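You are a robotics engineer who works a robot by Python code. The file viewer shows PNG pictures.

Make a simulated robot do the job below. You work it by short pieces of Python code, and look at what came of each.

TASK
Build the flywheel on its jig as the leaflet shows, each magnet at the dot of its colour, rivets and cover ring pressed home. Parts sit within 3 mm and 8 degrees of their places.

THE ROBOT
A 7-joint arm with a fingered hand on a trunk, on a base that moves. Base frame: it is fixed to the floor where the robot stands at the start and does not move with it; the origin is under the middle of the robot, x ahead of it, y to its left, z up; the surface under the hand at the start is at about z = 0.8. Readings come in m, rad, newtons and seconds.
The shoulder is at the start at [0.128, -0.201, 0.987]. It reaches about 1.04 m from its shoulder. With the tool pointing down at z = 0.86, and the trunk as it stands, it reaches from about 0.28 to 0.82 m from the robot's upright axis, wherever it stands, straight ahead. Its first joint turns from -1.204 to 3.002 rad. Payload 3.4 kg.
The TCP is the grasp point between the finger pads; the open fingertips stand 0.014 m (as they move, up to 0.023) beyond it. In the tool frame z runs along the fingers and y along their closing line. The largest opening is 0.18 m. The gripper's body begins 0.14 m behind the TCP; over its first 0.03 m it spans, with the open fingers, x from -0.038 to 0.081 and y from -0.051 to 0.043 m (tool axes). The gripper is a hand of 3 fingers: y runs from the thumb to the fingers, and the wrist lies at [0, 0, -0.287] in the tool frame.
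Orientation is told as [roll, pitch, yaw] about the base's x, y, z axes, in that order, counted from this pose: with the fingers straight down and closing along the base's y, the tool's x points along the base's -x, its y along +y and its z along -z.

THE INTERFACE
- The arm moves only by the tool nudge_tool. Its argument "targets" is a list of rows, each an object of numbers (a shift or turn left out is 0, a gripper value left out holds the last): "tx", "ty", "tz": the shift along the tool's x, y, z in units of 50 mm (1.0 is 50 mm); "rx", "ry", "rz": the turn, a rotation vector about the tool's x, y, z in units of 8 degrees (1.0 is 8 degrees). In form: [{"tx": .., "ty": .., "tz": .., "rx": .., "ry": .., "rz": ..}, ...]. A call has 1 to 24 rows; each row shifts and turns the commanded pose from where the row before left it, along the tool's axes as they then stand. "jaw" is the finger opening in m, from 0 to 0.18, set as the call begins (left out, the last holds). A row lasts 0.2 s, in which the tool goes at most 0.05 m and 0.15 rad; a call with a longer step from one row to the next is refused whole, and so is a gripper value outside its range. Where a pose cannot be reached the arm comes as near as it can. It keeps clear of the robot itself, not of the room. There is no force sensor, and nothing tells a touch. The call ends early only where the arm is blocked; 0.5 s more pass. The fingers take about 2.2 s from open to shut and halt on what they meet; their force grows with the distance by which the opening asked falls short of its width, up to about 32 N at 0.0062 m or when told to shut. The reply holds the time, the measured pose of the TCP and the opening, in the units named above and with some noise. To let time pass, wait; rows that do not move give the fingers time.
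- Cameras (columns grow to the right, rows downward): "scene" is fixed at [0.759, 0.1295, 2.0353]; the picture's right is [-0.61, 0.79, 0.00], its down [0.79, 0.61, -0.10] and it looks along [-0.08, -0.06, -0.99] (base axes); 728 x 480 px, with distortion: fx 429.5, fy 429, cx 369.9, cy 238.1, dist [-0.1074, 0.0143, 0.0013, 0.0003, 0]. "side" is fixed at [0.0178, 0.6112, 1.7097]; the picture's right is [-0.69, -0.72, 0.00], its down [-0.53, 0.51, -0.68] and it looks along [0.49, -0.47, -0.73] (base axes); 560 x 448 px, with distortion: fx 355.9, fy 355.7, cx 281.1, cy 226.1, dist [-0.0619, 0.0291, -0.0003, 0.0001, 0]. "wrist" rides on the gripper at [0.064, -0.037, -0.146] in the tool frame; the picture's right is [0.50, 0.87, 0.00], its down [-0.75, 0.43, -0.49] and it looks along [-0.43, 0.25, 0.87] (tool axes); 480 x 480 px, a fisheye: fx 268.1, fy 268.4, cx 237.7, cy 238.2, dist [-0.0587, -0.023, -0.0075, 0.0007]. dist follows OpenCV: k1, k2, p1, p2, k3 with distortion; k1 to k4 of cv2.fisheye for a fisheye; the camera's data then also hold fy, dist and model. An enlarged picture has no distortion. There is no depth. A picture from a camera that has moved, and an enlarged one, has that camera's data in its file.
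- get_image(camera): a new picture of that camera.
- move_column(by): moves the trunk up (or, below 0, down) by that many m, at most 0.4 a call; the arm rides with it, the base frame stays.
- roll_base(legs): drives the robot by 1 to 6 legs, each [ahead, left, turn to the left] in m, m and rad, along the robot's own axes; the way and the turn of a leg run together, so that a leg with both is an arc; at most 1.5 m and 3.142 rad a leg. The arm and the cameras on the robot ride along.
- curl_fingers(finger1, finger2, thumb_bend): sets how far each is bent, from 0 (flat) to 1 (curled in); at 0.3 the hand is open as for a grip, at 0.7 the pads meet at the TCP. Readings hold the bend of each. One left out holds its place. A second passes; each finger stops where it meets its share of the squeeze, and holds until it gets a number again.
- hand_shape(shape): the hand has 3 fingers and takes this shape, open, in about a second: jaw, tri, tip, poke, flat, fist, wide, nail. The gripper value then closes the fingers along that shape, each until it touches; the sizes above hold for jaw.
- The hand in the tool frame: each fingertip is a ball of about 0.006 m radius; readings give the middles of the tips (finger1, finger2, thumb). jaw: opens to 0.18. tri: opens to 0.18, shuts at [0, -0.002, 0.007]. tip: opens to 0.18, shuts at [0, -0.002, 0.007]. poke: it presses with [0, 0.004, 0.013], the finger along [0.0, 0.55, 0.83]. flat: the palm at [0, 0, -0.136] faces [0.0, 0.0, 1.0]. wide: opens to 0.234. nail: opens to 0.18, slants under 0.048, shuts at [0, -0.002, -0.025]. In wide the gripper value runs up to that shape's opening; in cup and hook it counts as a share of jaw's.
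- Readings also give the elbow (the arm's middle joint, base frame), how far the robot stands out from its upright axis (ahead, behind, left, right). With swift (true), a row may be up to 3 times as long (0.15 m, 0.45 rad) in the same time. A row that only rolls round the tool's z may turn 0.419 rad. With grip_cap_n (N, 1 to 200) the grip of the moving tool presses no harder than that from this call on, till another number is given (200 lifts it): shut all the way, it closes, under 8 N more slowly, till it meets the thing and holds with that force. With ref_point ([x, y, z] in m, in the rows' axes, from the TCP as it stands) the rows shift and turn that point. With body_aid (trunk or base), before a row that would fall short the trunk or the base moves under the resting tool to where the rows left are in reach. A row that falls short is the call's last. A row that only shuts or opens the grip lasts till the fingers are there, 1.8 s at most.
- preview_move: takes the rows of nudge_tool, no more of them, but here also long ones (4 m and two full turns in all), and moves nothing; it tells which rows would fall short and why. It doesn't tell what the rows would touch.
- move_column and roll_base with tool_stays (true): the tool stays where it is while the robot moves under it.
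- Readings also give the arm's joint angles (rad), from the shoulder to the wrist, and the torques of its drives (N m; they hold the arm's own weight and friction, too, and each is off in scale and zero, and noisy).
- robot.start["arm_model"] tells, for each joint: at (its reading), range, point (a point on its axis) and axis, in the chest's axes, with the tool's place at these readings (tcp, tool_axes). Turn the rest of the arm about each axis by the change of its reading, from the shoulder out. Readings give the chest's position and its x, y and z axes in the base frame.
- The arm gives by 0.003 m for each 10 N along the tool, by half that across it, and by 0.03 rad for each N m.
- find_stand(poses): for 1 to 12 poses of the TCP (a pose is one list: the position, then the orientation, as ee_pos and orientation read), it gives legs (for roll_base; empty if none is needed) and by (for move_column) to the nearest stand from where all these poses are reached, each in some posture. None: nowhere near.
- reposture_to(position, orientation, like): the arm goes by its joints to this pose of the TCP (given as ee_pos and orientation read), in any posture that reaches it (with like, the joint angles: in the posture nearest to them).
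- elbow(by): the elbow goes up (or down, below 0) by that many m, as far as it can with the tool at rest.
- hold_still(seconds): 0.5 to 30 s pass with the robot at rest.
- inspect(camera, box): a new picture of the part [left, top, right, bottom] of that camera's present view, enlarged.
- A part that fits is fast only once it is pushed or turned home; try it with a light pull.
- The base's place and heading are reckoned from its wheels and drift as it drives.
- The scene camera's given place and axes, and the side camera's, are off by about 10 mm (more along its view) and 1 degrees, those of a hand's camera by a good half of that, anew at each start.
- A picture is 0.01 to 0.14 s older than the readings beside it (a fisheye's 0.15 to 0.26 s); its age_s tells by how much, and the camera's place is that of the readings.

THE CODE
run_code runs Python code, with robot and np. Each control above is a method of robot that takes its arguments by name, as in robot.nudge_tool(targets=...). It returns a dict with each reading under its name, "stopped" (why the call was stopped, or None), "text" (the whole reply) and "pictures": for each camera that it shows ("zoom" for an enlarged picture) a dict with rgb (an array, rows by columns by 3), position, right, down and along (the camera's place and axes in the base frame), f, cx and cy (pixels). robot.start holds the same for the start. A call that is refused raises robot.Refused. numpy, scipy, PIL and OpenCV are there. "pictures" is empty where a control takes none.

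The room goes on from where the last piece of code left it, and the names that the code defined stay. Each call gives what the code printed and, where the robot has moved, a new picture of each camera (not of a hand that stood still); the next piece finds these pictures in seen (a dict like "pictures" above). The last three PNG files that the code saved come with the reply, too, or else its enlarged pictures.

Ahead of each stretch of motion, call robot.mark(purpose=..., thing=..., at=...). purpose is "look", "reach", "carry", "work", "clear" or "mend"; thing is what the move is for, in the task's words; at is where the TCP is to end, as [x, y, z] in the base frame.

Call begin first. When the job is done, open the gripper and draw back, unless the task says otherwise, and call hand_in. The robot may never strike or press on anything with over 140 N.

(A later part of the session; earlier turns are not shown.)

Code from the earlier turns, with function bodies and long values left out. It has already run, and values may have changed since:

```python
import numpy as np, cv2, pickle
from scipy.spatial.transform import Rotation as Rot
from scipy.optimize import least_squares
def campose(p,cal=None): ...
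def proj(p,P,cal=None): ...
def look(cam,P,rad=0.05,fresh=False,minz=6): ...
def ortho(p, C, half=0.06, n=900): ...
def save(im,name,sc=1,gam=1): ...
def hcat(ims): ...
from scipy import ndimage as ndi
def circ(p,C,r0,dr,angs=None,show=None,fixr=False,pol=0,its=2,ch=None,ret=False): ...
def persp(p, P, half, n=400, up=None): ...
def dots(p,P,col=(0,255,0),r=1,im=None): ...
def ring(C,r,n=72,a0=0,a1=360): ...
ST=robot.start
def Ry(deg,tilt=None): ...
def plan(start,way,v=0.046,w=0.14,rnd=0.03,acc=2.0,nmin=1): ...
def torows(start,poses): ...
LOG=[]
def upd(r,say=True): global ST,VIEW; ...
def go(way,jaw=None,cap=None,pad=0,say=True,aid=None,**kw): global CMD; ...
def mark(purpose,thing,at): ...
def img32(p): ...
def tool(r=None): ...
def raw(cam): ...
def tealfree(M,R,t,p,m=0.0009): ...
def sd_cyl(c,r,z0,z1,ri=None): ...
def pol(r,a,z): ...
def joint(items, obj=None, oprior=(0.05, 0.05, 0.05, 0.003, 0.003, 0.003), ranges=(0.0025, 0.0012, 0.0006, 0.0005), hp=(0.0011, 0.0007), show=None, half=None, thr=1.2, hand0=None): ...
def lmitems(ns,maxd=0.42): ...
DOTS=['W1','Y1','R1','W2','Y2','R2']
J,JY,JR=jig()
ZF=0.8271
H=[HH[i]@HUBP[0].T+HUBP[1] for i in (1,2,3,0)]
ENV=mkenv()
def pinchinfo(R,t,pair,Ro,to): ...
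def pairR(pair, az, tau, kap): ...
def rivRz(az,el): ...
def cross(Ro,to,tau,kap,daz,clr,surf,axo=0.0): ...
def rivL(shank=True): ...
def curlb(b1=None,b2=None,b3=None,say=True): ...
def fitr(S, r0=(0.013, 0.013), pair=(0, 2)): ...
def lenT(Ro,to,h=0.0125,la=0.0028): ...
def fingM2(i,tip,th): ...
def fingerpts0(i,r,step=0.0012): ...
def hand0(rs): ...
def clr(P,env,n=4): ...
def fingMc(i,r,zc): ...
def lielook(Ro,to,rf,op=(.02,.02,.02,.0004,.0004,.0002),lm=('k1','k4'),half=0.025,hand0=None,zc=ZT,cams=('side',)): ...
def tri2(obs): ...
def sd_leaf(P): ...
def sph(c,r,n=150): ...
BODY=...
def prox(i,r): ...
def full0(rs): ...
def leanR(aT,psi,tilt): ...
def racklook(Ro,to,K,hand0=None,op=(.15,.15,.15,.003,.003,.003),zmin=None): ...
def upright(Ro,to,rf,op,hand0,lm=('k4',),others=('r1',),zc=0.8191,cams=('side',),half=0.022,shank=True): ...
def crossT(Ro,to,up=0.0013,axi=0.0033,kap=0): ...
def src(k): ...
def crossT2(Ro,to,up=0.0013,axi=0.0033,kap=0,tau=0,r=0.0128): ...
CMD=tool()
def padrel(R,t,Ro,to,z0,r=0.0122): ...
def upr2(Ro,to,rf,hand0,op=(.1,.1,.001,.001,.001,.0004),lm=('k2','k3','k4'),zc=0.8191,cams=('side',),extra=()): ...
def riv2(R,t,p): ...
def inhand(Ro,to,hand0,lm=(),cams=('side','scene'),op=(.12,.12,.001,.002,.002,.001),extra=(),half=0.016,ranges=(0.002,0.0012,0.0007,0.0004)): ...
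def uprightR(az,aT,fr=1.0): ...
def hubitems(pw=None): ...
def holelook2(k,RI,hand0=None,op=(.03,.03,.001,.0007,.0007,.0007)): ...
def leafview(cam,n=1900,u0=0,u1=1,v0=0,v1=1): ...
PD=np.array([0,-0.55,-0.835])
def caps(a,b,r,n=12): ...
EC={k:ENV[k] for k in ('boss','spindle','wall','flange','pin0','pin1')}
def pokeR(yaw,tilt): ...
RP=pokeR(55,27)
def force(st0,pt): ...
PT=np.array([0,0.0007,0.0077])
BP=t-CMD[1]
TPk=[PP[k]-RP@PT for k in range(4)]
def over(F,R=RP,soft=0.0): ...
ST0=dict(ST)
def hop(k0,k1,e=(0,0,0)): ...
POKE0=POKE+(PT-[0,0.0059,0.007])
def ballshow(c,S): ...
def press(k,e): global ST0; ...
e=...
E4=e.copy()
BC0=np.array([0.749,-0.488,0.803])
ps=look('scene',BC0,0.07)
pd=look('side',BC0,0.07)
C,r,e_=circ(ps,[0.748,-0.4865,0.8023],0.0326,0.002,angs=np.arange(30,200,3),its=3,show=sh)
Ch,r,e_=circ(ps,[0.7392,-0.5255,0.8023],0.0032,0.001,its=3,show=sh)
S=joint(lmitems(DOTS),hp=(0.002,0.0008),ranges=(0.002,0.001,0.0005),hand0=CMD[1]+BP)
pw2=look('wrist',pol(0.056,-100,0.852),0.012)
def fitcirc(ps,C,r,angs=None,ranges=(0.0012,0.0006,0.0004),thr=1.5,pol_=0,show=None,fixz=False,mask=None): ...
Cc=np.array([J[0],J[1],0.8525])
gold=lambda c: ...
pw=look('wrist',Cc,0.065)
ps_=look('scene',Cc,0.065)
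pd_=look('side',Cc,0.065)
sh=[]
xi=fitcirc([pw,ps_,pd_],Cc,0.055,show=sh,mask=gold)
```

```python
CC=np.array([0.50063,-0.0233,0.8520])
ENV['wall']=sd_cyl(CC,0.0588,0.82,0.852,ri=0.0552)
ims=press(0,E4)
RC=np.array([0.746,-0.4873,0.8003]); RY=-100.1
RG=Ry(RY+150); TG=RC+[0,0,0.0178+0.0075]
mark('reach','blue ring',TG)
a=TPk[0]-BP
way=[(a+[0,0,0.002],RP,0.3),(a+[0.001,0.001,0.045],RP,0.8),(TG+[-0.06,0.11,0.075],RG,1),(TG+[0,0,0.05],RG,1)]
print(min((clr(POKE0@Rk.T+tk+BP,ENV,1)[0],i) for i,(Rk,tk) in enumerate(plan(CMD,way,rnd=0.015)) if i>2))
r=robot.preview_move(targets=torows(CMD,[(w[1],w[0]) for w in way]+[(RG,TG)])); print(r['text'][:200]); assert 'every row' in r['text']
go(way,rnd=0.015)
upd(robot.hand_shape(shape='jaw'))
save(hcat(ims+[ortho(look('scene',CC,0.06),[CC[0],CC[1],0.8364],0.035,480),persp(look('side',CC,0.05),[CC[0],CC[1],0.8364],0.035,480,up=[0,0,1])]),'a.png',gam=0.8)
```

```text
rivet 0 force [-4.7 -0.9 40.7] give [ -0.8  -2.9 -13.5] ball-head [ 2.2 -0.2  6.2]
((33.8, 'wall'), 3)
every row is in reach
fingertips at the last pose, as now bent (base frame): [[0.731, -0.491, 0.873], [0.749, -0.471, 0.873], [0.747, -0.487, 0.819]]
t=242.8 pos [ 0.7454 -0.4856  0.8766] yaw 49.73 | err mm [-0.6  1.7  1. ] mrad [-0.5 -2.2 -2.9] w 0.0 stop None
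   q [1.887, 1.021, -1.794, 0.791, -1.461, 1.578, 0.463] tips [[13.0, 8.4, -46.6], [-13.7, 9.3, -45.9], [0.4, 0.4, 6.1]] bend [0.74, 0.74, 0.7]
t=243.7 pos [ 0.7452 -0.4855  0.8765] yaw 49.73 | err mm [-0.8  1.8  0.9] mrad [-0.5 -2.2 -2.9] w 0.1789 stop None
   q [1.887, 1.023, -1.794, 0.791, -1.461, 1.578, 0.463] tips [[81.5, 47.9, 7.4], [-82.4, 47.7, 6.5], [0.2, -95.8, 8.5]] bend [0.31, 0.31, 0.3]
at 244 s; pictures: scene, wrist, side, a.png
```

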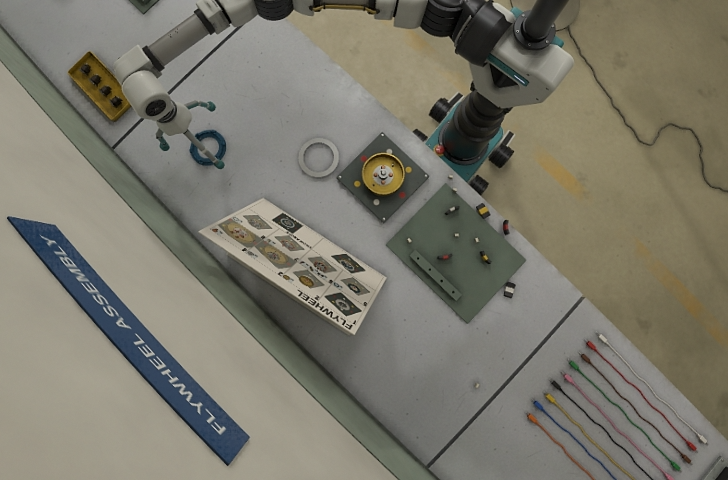

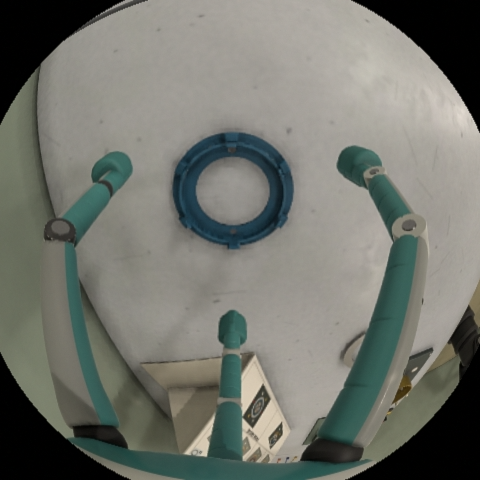

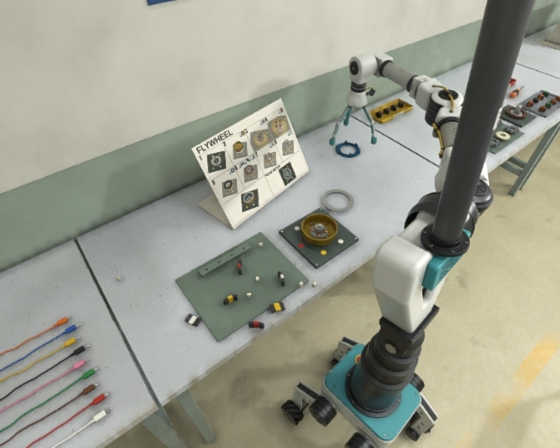

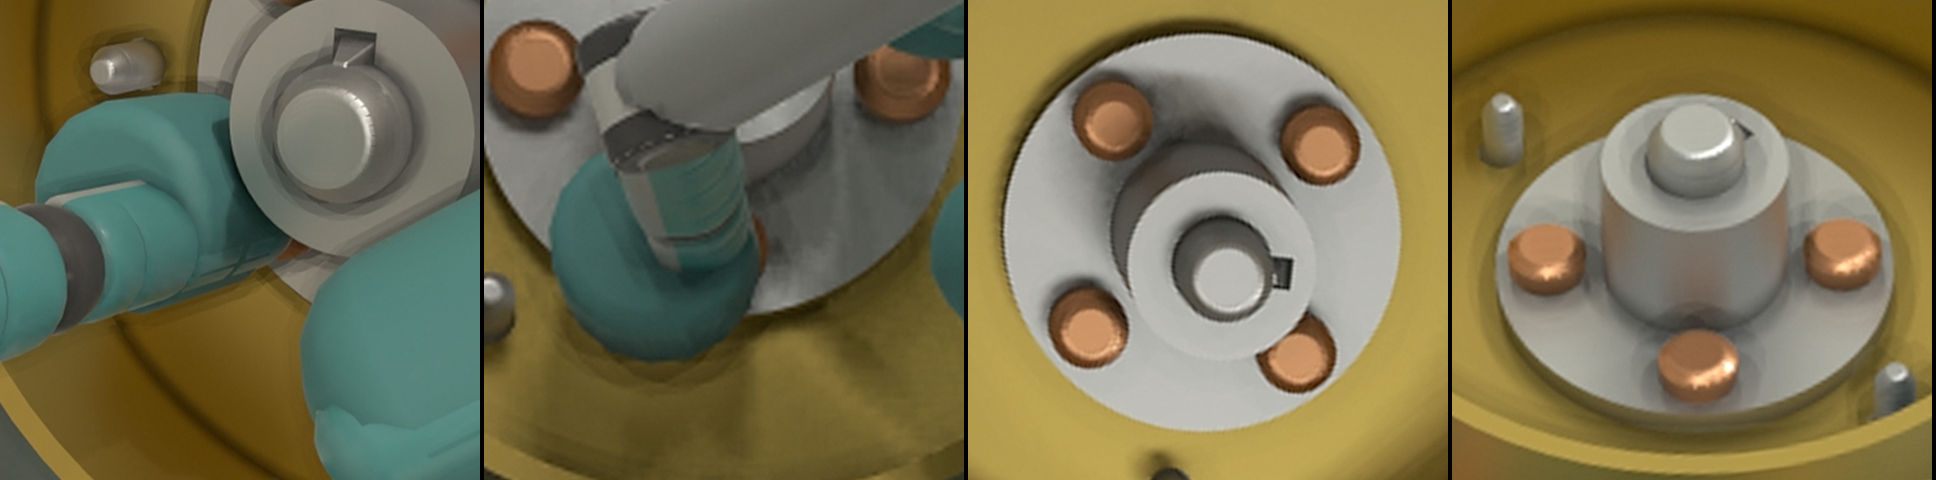

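```python
for j in range(len(LOG)-16,len(LOG)-2):
    st,c=LOG[j]; R_,t_=tool(st); tp=np.array(st['fingertips'][2])
    if st['shape']!='poke': continue
    b=t_+R_@tp; k=int(np.argmin([np.linalg.norm((b-h)[:2]) for h in H]))
    print(j,st['clock'],k,'ball-H',np.round((b-H[k])*1000,1),'give',np.round(c[0].T@(t_-c[1])*1000,1),'rot',np.round(Rot.from_matrix(R_@c[0].T).as_rotvec()*1000,1),'tip',np.round(tp*1000,1),st['joint torques'][3:])
for j,(st,c) in enumerate(LOG[:26]):
    if st['gripper_width']<0.125: print(j,st['clock'],st['gripper_width'],np.round(np.hypot(*np.array(st['fingertips'])[:,:2].T)*1000,1))
```

```text
138 219.7 3 ball-H [-7.4  4.7 50.8] give [-1.5 -0.7 -0.1] rot [-1.7  4.3 -2.4] tip [-0.4  5.9  6.9] [-0.45, 0.78, 0.1, 0.17]
139 222.2 3 ball-H [ 4.5 -2.8 17.4] give [-1.4  0.1 -0.6] rot [-1.5  1.3  3.1] tip [0.1 0.7 7.5] [-1.08, 0.44, 0.36, 0.07]
140 222.9 3 ball-H [-1.2 -0.5 15.5] give [ 0.  -0.  -1.5] rot [-1.5  1.3  3.1] tip [0.1 0.7 7.5] [-0.35, 0.47, 0.52, 0.11]
141 224.1 3 ball-H [ 1.7 -1.4  9.9] give [-0.8 -0.5 -2.8] rot [-1.3 -0.1  1.1] tip [ 0.1 -1.5  7.9] [-0.27, 0.65, -0.22, -0.01]
142 225.6 3 ball-H [ 2.2 -2.5  7.9] give [ -0.6  -2.7 -10.5] rot [-1.1 -5.   2.1] tip [ 0.5 -0.4  7.9] [0.12, 0.49, -2.32, 0.01]
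143 226.4 3 ball-H [ 2.7 -1.7  8.1] give [ -0.7  -4.2 -14.6] rot [ -2.3 -10.3   2. ] tip [-0.4 -0.6  7.3] [-0.46, 0.49, -3.3, -0.02]
144 228.1 2 ball-H [-3.9 -0.9 15.2] give [ 1.2 -0.4 -1.1] rot [-1.7  2.7  1.1] tip [0.  1.  6.9] [-0.28, 0.52, 0.4, 0.03]
145 230.1 2 ball-H [-1.  -2.   9.8] give [ -0.1  -4.8 -18. ] rot [ -6.6 -14.6   2. ] tip [ 0.7 -0.1  8.4] [-0.95, -0.46, -4.32, 0.09]
146 231.9 1 ball-H [-1.7  0.5 14.2] give [-0.4 -0.  -1.1] rot [-0.1  1.6  3.1] tip [ 0.7 -0.1  8.4] [-0.43, 0.45, 0.47, 0.05]
147 234.2 1 ball-H [-1.1  0.5 11.3] give [ -0.1  -4.7 -17.4] rot [ -8.5 -15.7   0.1] tip [0.  0.2 6. ] [-0.26, 0.06, -4.38, 0.06]
148 235.8 0 ball-H [-0.2  1.1 13.8] give [-0.3  0.6 -0.6] rot [-0.4  3.   1.1] tip [0. 0. 8.] [-0.49, 0.41, 0.39, -0.02]
149 238.0 0 ball-H [ 2.3 -0.2  6.3] give [ -0.8  -2.9 -13.5] rot [-3.4 -8.3  1.1] tip [ 0.2 -0.9  7.4] [-0.49, 0.47, -3.88, 0.02]
5 13.4 0.1081 [62.7 61.9 58.4]
6 16.9 0.1078 [62.7 61.7 58.4]
7 18.0 0.1078 [62.7 61.7 58.4]
8 18.9 0.1078 [62.1 61.7 58.4]
11 24.7 0.0544 [33.  34.7 34. ]
12 26.1 0.0459 [29.2 29.6 29.5]
13 27.8 0.0254 [17.4 17.6 16.1]
14 33.8 0.0253 [17.4 17.6 16.1]
15 34.9 0.0254 [17.4 17.2 16.1]
16 36.4 0.0254 [17.4 18.4 16.1]
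17 38.0 0.0401 [27.1 26.1 26.8]
18 39.4 0.0392 [26.2 26.1 26.8]
19 42.0 0.0233 [18.6 18.2 18.3]
20 43.0 0.0238 [18.1 18.2 18.3]
21 43.3 0.0242 [18.1 18.2 18.3]
22 44.4 0.021 [19.2 18.2 17.8]
23 45.8 0.0148 [16.9 41.3 17.3]
24 48.5 0.0148 [16.9 74.  17.3]
25 49.7 0.0148 [16.9 77.3 17.3]
at 244 s; pictures: none, as the robot has not moved
```

```python
RP=pokeR(250,14); print(RP@PD)
PP=[np.array([*(H[k][:2]+[0.0002,0.0001]+(H[k][:2]-J[:2])/0.0215*0.0005),0.8364+0.006]) for k in range(4)]
TPk=[PP[k]-RP@PT for k in range(4)]; BP=np.array([0.0008,0.0,-0.0003])
FAT=np.vstack([POKE0,caps(PT+PD*0.012,PT+PD*0.033,0.0105)])
print([clr(FAT@RP.T+TPk[k]-[0,0,0.005],{k_:EC[k_] for k_ in ('boss','spindle','wall')},2) for k in (1,2)])
mark('mend','rivet',TPk[1])
upd(robot.hand_shape(shape='poke'))
Rm=Ry(150)
way=[((CMD[1]+TPk[1])/2*[1,1,0]+[0,0,0.91],Rm),(TPk[1]-BP+[0,0,0.05],RP),(TPk[1]-BP+[0,0,0.003],RP,0.4)]
print(min((clr(FAT@Rk.T+tk+BP,ENV,1)[0],i) for i,(Rk,tk) in enumerate(plan(CMD,way,rnd=0.02))))
r=robot.preview_move(targets=torows(CMD,[(w[1],w[0]) for w in way]+[(RP,TPk[k]-BP+RP[:,2]*0.012) for k in (1,2)])); print(r['text'][:200]); assert 'every row' in r['text']
go(way,rnd=0.02,pad=2,w=0.148)
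raw('wrist'); S=joint(lmitems(DOTS),hp=(0.002,0.0008),ranges=(0.004,0.002,0.001,0.0005),hand0=CMD[1]+BP); R,t=S['hand']; e=t+R@PT-PP[1]; print(S['fit'],e*1000)
ballshow(PP[1],S)
```

```text
[-0.3117  0.1134  0.9433]
[[(1.5, 'boss'), (8.0, 'spindle')], [(-0.1, 'boss'), (6.4, 'spindle')]]
t=245.3 pos [ 0.7452 -0.4855  0.8766] yaw 49.73 | err mm [-0.8  1.8  1. ] mrad [-0.5 -2.2 -2.9] w 0.0 stop None
   q [1.887, 1.023, -1.794, 0.791, -1.461, 1.578, 0.463] tips [[11.6, 6.9, -40.7], [-12.6, 7.1, -45.8], [0.1, 3.3, 8.1]] bend [0.74, 0.75, 0.7]
((2.3, 'boss'), 28)
every row is in reach
fingertips at the last pose, as now bent (base frame): [[0.5, -0.03, 0.877], [0.492, -0.054, 0.881], [0.482, -0.036, 0.83]]
t=252.7 pos [ 0.4871 -0.0034  0.8544] yaw -110.07 | err mm [-0.1  2.8  1.1] mrad [-1.1  0.  -1.1] w 0.0 stop None
   q [1.726, 0.792, -1.648, 1.998, -1.337, 1.518, -1.599] tips [[14.4, 7.0, -46.0], [-13.9, 8.0, -46.2], [0.5, -0.1, 7.2]] bend [0.74, 0.74, 0.7]
[(30, 0.08), (30, 0.06)] [-1.6794  0.72    2.4422]
at 253 s; pictures: scene, wrist, side, a.png
```

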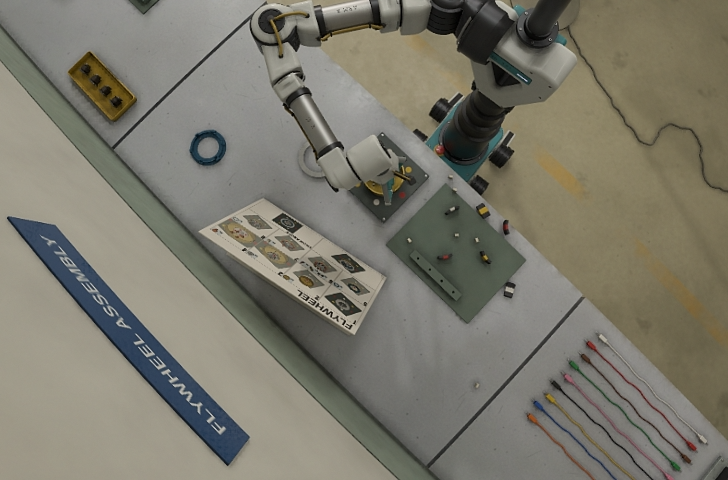

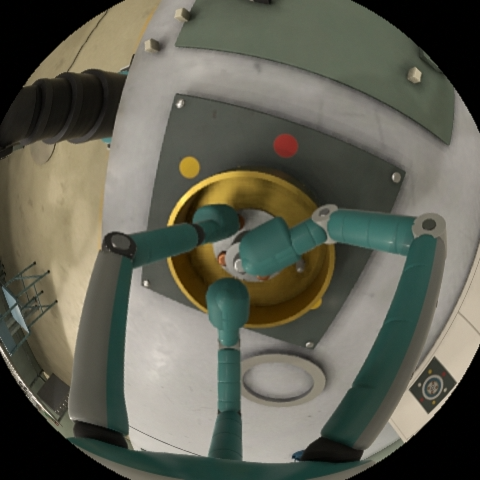

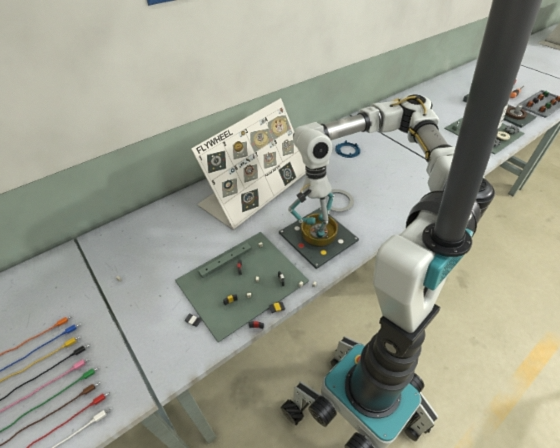

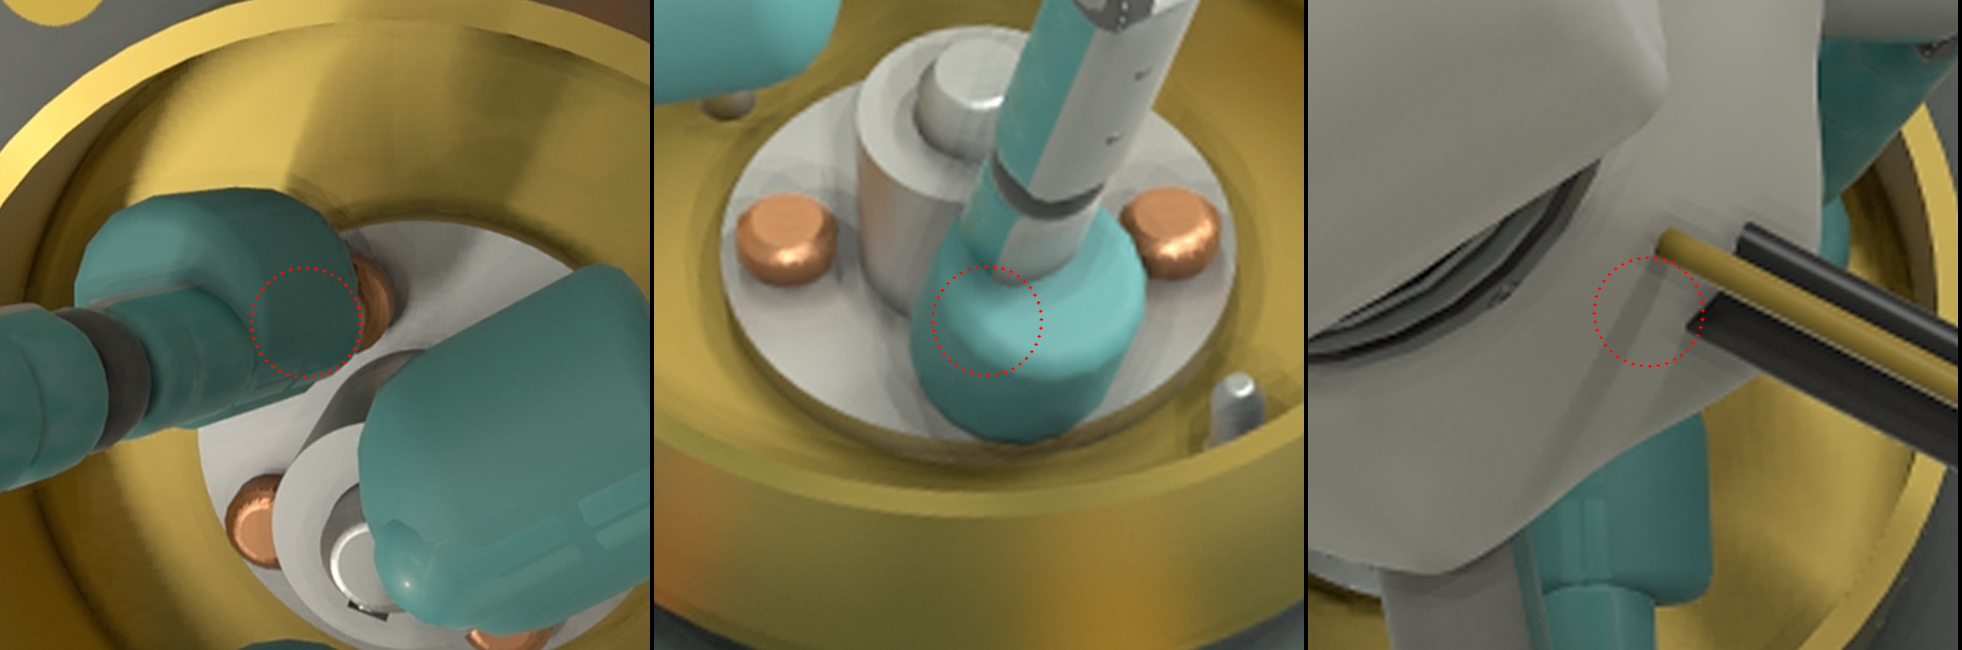

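```python
BP=t-CMD[1]; OV=over(42,RP,0.0045); print(OV*1000)
def press2(k,e):
    global ST0
    ST0=dict(ST); a=CMD[1]-e
    go([(a+[0,0,0.001],RP,0.1),(a,RP,0.1),(a+OV,RP,0.12)],rnd=0.0005,pad=3,say=False)
    R_,t_=tool(); tp=np.array(ST['fingertips'][2])
    print('rivet',k,'force',np.round(force(ST0,PT)[0],1),'give',np.round(RP.T@(t_-CMD[1])*1000,1),'ball-head',np.round((t_+R_@tp-H[k])*1000,1),'rot',np.round(Rot.from_matrix(R_@CMD[0].T).as_rotvec()*1000,1),tp)
    raw('wrist'); S=joint(lmitems(DOTS),hp=(0.004,0.001),ranges=(0.004,0.002,0.001,0.0005)); R_,t_=S['hand']; print('  by picture',np.round((t_+R_@tp-H[k])*1000,1))
    ballshow(PP[k],S)
press2(1,e+RP@[0,-0.0005,0])
```

```text
[ -1.3897   0.5058 -16.7313]
rivet 1 force [-1.6 -3.1 36.7] give [  1.3  -3.4 -15.6] ball-head [ 0.8  1.3 11.6] rot [ 2.9  5.  -1.1] [0.0001 0.0007 0.0075]
  by picture [-1.   1.1  9.9]
at 255 s; pictures: scene, wrist, side, a.png
```

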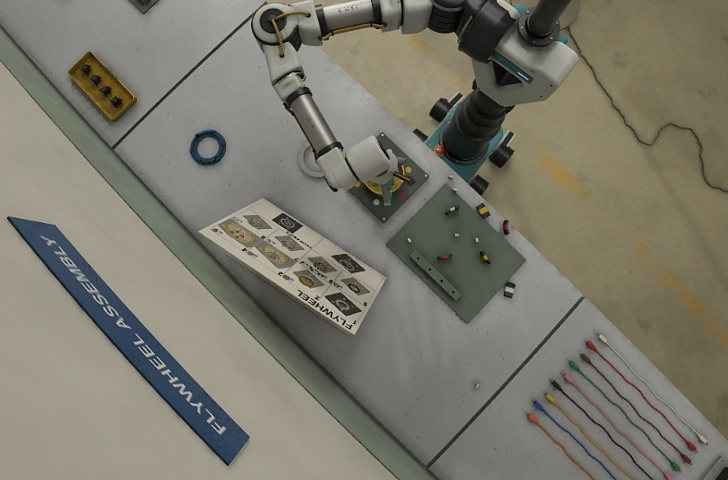

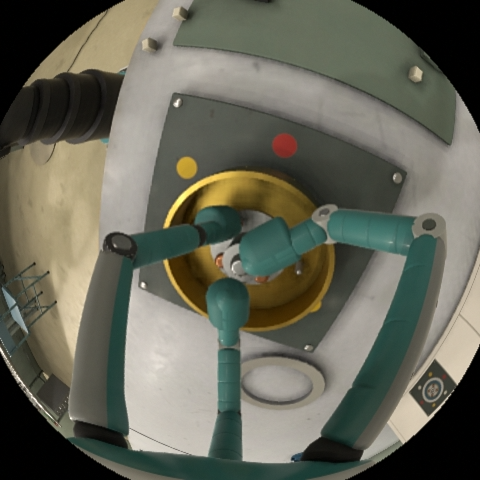

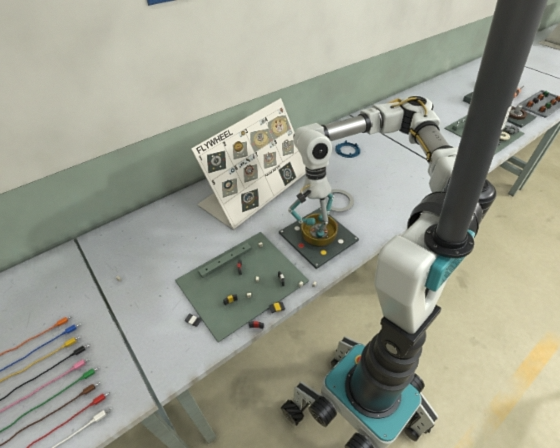

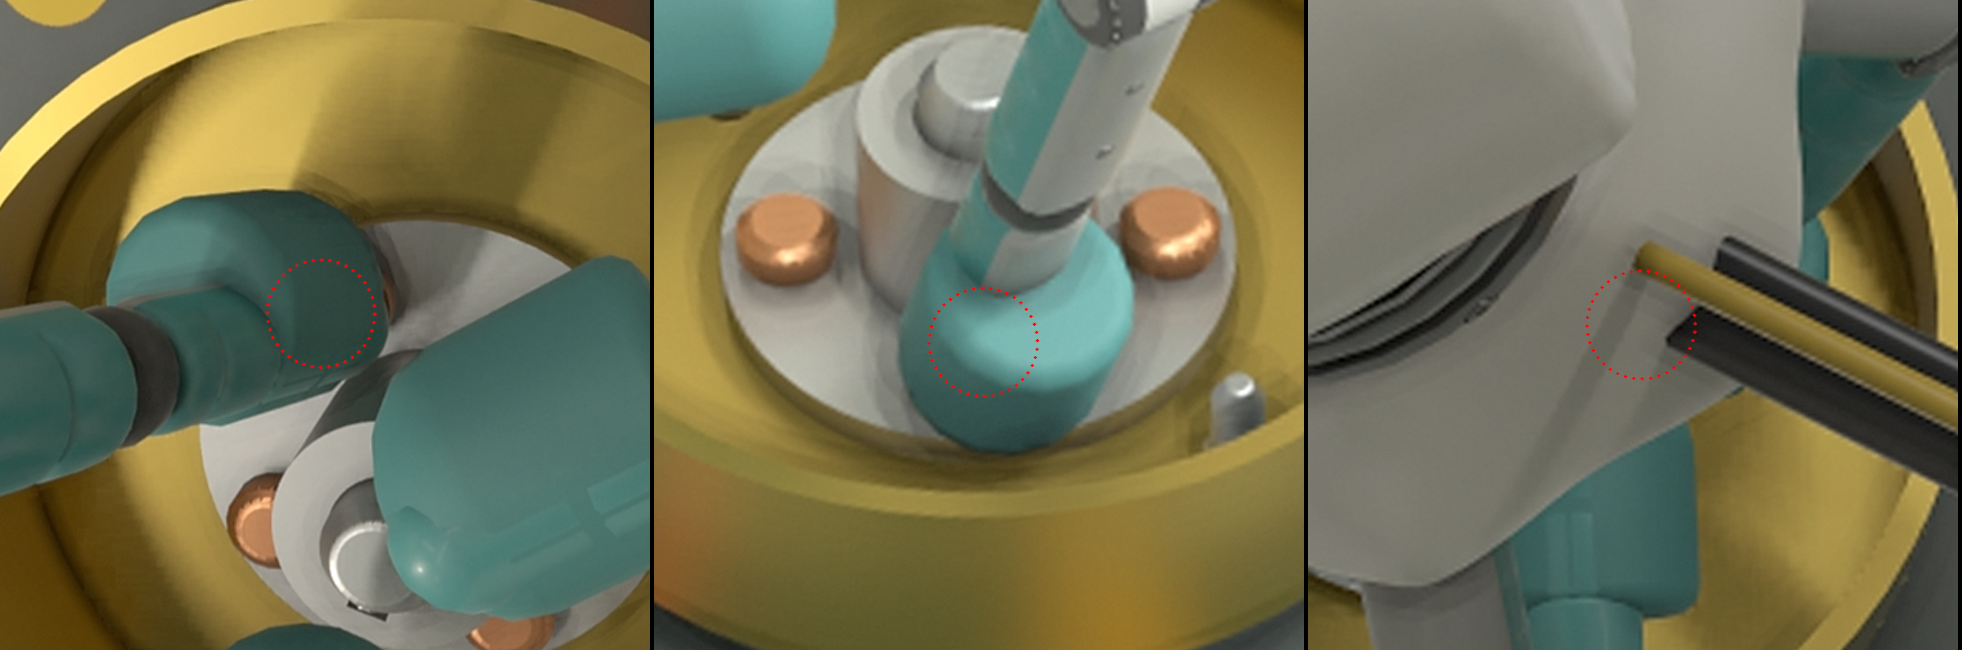

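```python
RP1=RP.copy(); T1_=CMD[1]-OV
RP=pokeR(250,28); dors=np.array([np.cos(np.radians(160)),np.sin(np.radians(160)),0])
PP=[np.array([*(H[k][:2]+[0.0002,0.0001]+(H[k][:2]-J[:2])/0.0215*0.0008-dors[:2]*0.0008),0.8364+0.006]) for k in range(4)]
TPk=[PP[k]-RP@PT for k in range(4)]; OV=dors*0.0035+[0,0,-0.0175]
print([clr(POKE0@RP.T+TPk[k]-[0,0,0.002],EC,1)[0] for k in (2,3,0)])
way=hop(1,2); way[0]=(T1_+[0,0,0.001],RP1,0.3); way[1]=(PP[1]+[-0.002,0,0.007]-RP1@PT-BP,RP1,0.3); way[2]=(way[2][0],RP,0.6)
print(min((clr(POKE0@Rk.T+tk+BP,EC,1)[0],i) for i,(Rk,tk) in enumerate(plan((RP1,way[0][0]),way[1:],rnd=0.004,v=0.005,w=0.02))))
r=robot.preview_move(targets=torows(CMD,[(w[1],w[0]) for w in way]+[(RP,TPk[k]-BP+OV) for k in (2,3,0)])); print(r['text'][:200]); assert 'every row' in r['text']
mark('mend','rivet',TPk[2])
go(way,rnd=0.004,pad=2)
def where(k):
    raw('wrist'); S=joint(lmitems(DOTS),hp=(0.002,0.0008),ranges=(0.003,0.002,0.001,0.0005),hand0=CMD[1]+BP); R,t=S['hand']; e=t+R@PT-PP[k]; print(S['fit'],e*1000,ST['fingertips'][2]); return S,e
S,e=where(2); assert np.linalg.norm(e[:2])<0.0028
BP=S['hand'][1]-CMD[1]
press2(2,e)
```

```text
[(1.5, 'boss'), (2.6, 'boss'), (3.2, 'boss')]
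((1.0, 'boss'), 31)
every row is in reach
fingertips at the last pose, as now bent (base frame): [[0.551, -0.006, 0.87], [0.541, -0.032, 0.87], [0.517, -0.009, 0.826]]
t=256.8 pos [ 0.4873 -0.0377  0.8531] yaw -110.19 | err mm [-0.1  1.2  0.7] mrad [-4.9  1.1 -2.1] w 0.0 stop None
   q [1.632, 0.869, -1.627, 1.834, -1.176, 1.606, -1.831] tips [[14.4, 7.0, -46.0], [-13.9, 8.0, -46.2], [-0.5, 1.0, 6.8]] bend [0.74, 0.74, 0.7]
[(27, 0.06), (23, 0.04), (30, 0.07)] [-0.8601  0.2908  2.5678] [-0.0005, 0.001, 0.0068]
rivet 2 force [ 3.4 -8.3 41.9] give [  0.5  -4.3 -16.3] ball-head [ 1.6 -1.1 10.4] rot [ 3.1  5.6 -2.1] [-0.0001 -0.0001  0.0083]
  by picture [-0.7 -1.1  8.2]
at 259 s; pictures: scene, wrist, side, a.png
```

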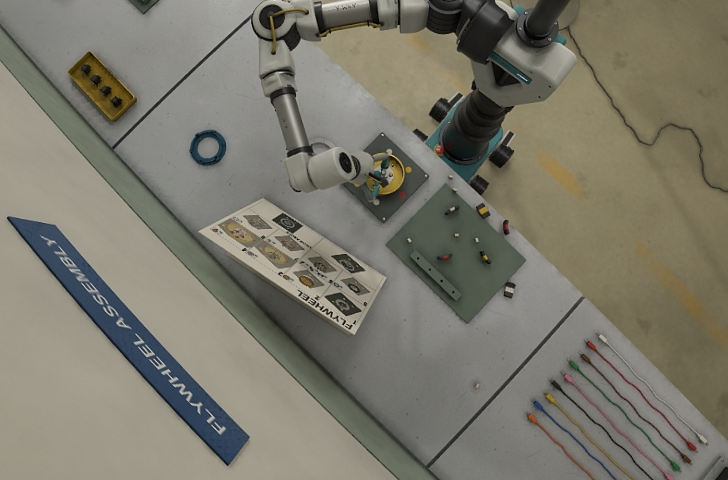

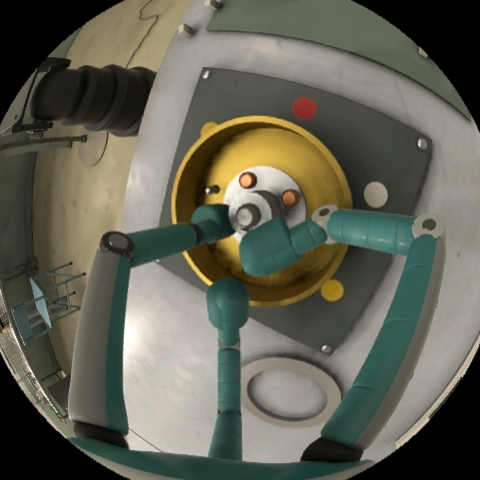

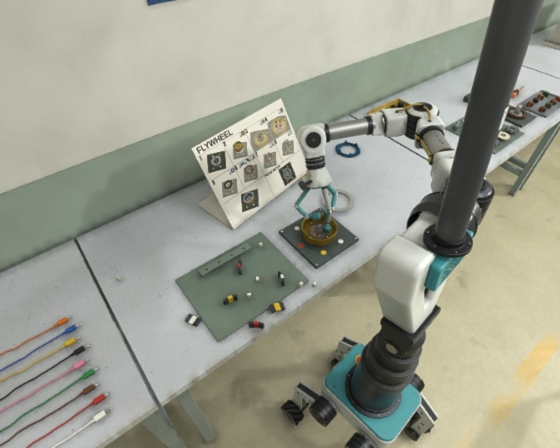

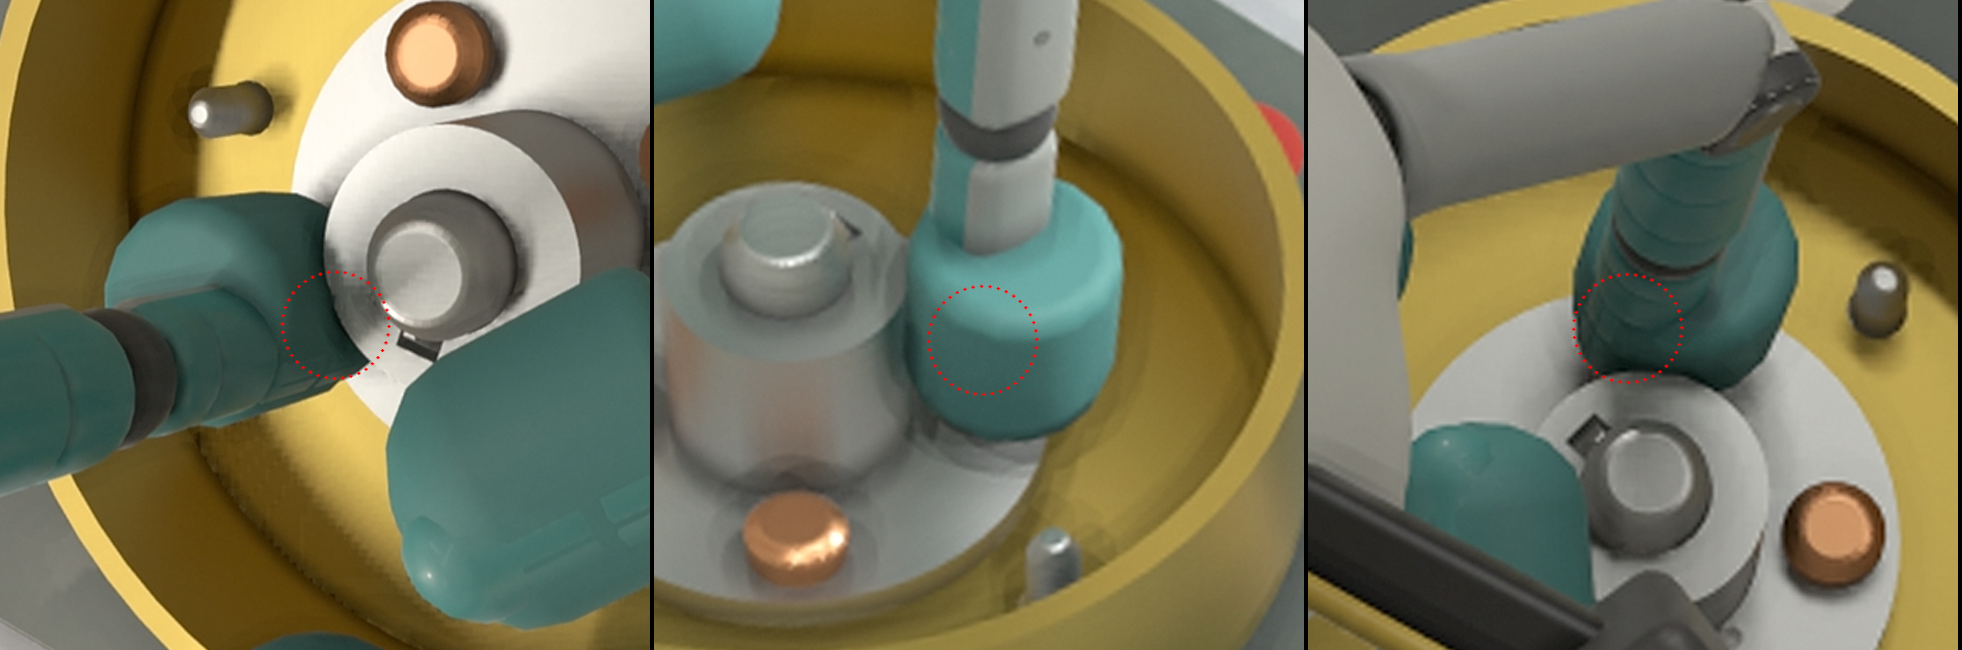

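```python
for k0,k in ((2,3),(3,0)):
    mark('mend','rivet',TPk[k])
    go(hop(k0,k),rnd=0.004,pad=2,say=False)
    S,e=where(k); assert np.linalg.norm(e[:2])<0.0025
    BP=S['hand'][1]-CMD[1]
    press2(k,e); import shutil; shutil.copy('a.png','b.png' if k==3 else 'c.png')
```

```text
[(30, 0.11), (21, 0.05), (30, 0.09)] [-1.3636 -1.7024  2.6975] [0.0004, 0.0004, 0.0067]
rivet 3 force [ 2.9 -6.6 39.6] give [  0.6  -5.5 -16.3] ball-head [ 2.8  1.  10.1] rot [ 4.   5.2 -2.1] [-0.0002 -0.0002  0.0086]
  by picture [ 2.1 -0.1  8.2]
[(30, 0.06), (22, 0.05), (30, 0.07)] [2.5523 0.4726 0.815 ] [-0.0002, -0.0002, 0.0086]
Traceback (most recent call last):
  File "code244", line 4, in <module>
    S,e=where(k); assert np.linalg.norm(e[:2])<0.0025
                         ^^^^^^^^^^^^^^^^^^^^^^^^^^^^
AssertionError
at 264 s; pictures: scene, wrist, side, a.png, b.png
```

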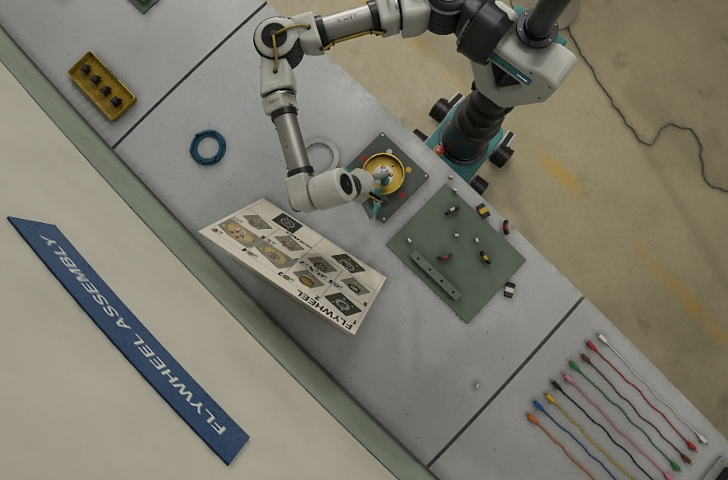

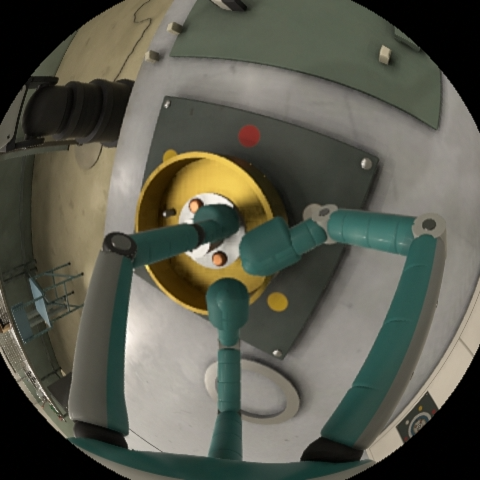

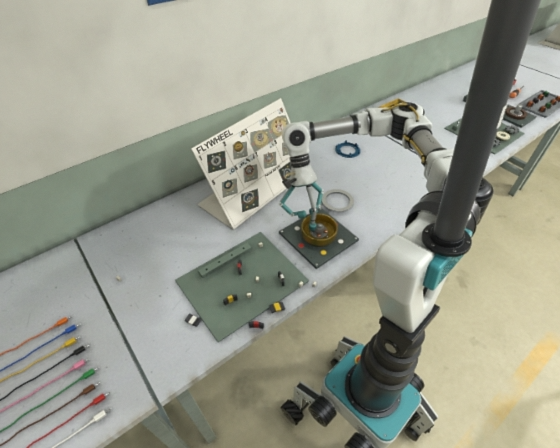

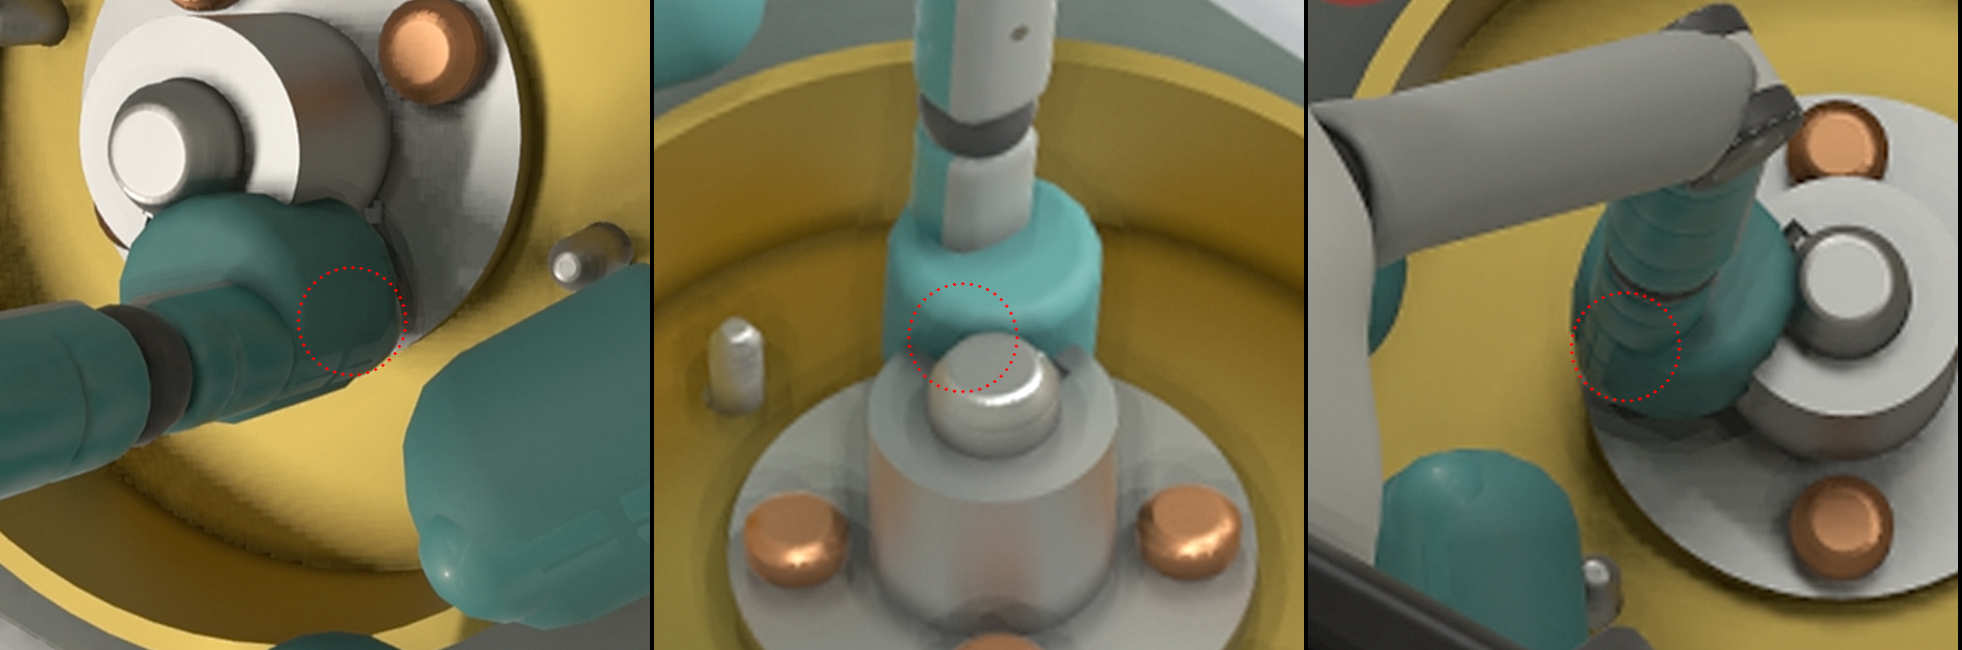

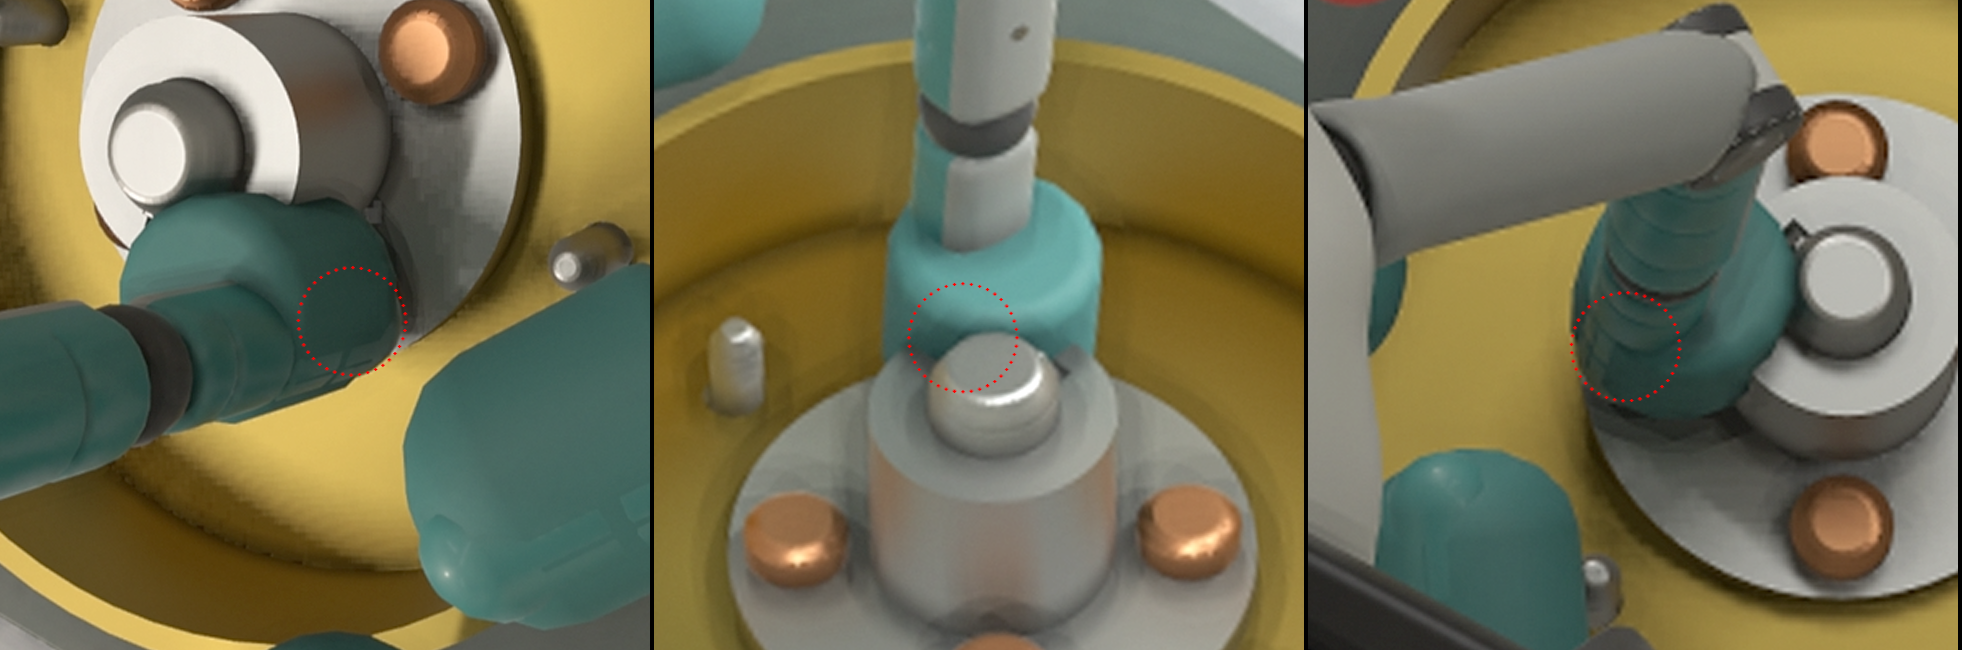

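```python
BP=S['hand'][1]-CMD[1]
press2(0,e*[0.85,1,1])
RG=Ry(230); TG=RC+[0,0,0.0178+0.0075]
a=TPk[0]-BP
way=[(a+[0,0,0.002],RP,0.3),(a+[0.001,0.001,0.045],RP,0.8),(TG+[-0.08,0.15,0.075],RG,1),(TG+[0,0,0.05],RG,1)]
print(min((clr(np.vstack([POKE0,BODY])@Rk.T+tk+BP,ENV,1)[0],i) for i,(Rk,tk) in enumerate(plan(CMD,way,rnd=0.015)) if i>2))
r=robot.preview_move(targets=torows(CMD,[(w[1],w[0]) for w in way]+[(RG,TG)])); print(r['text'][:200])
```

```text
rivet 0 force [ 3.9 -4.2 34.9] give [  1.7  -5.1 -15.6] ball-head [ 1.2  2.9 11.6] rot [ 5.5  0.5 -2.1] [ 0.     -0.0008  0.0077]
  by picture [0.1 1.9 8.8]
((32.0, 'wall'), 3)
every row is in reach
fingertips at the last pose, as now bent (base frame): [[0.761, -0.481, 0.873], [0.743, -0.503, 0.873], [0.746, -0.487, 0.82]]
at 266 s; pictures: scene, wrist, side, a.png
```

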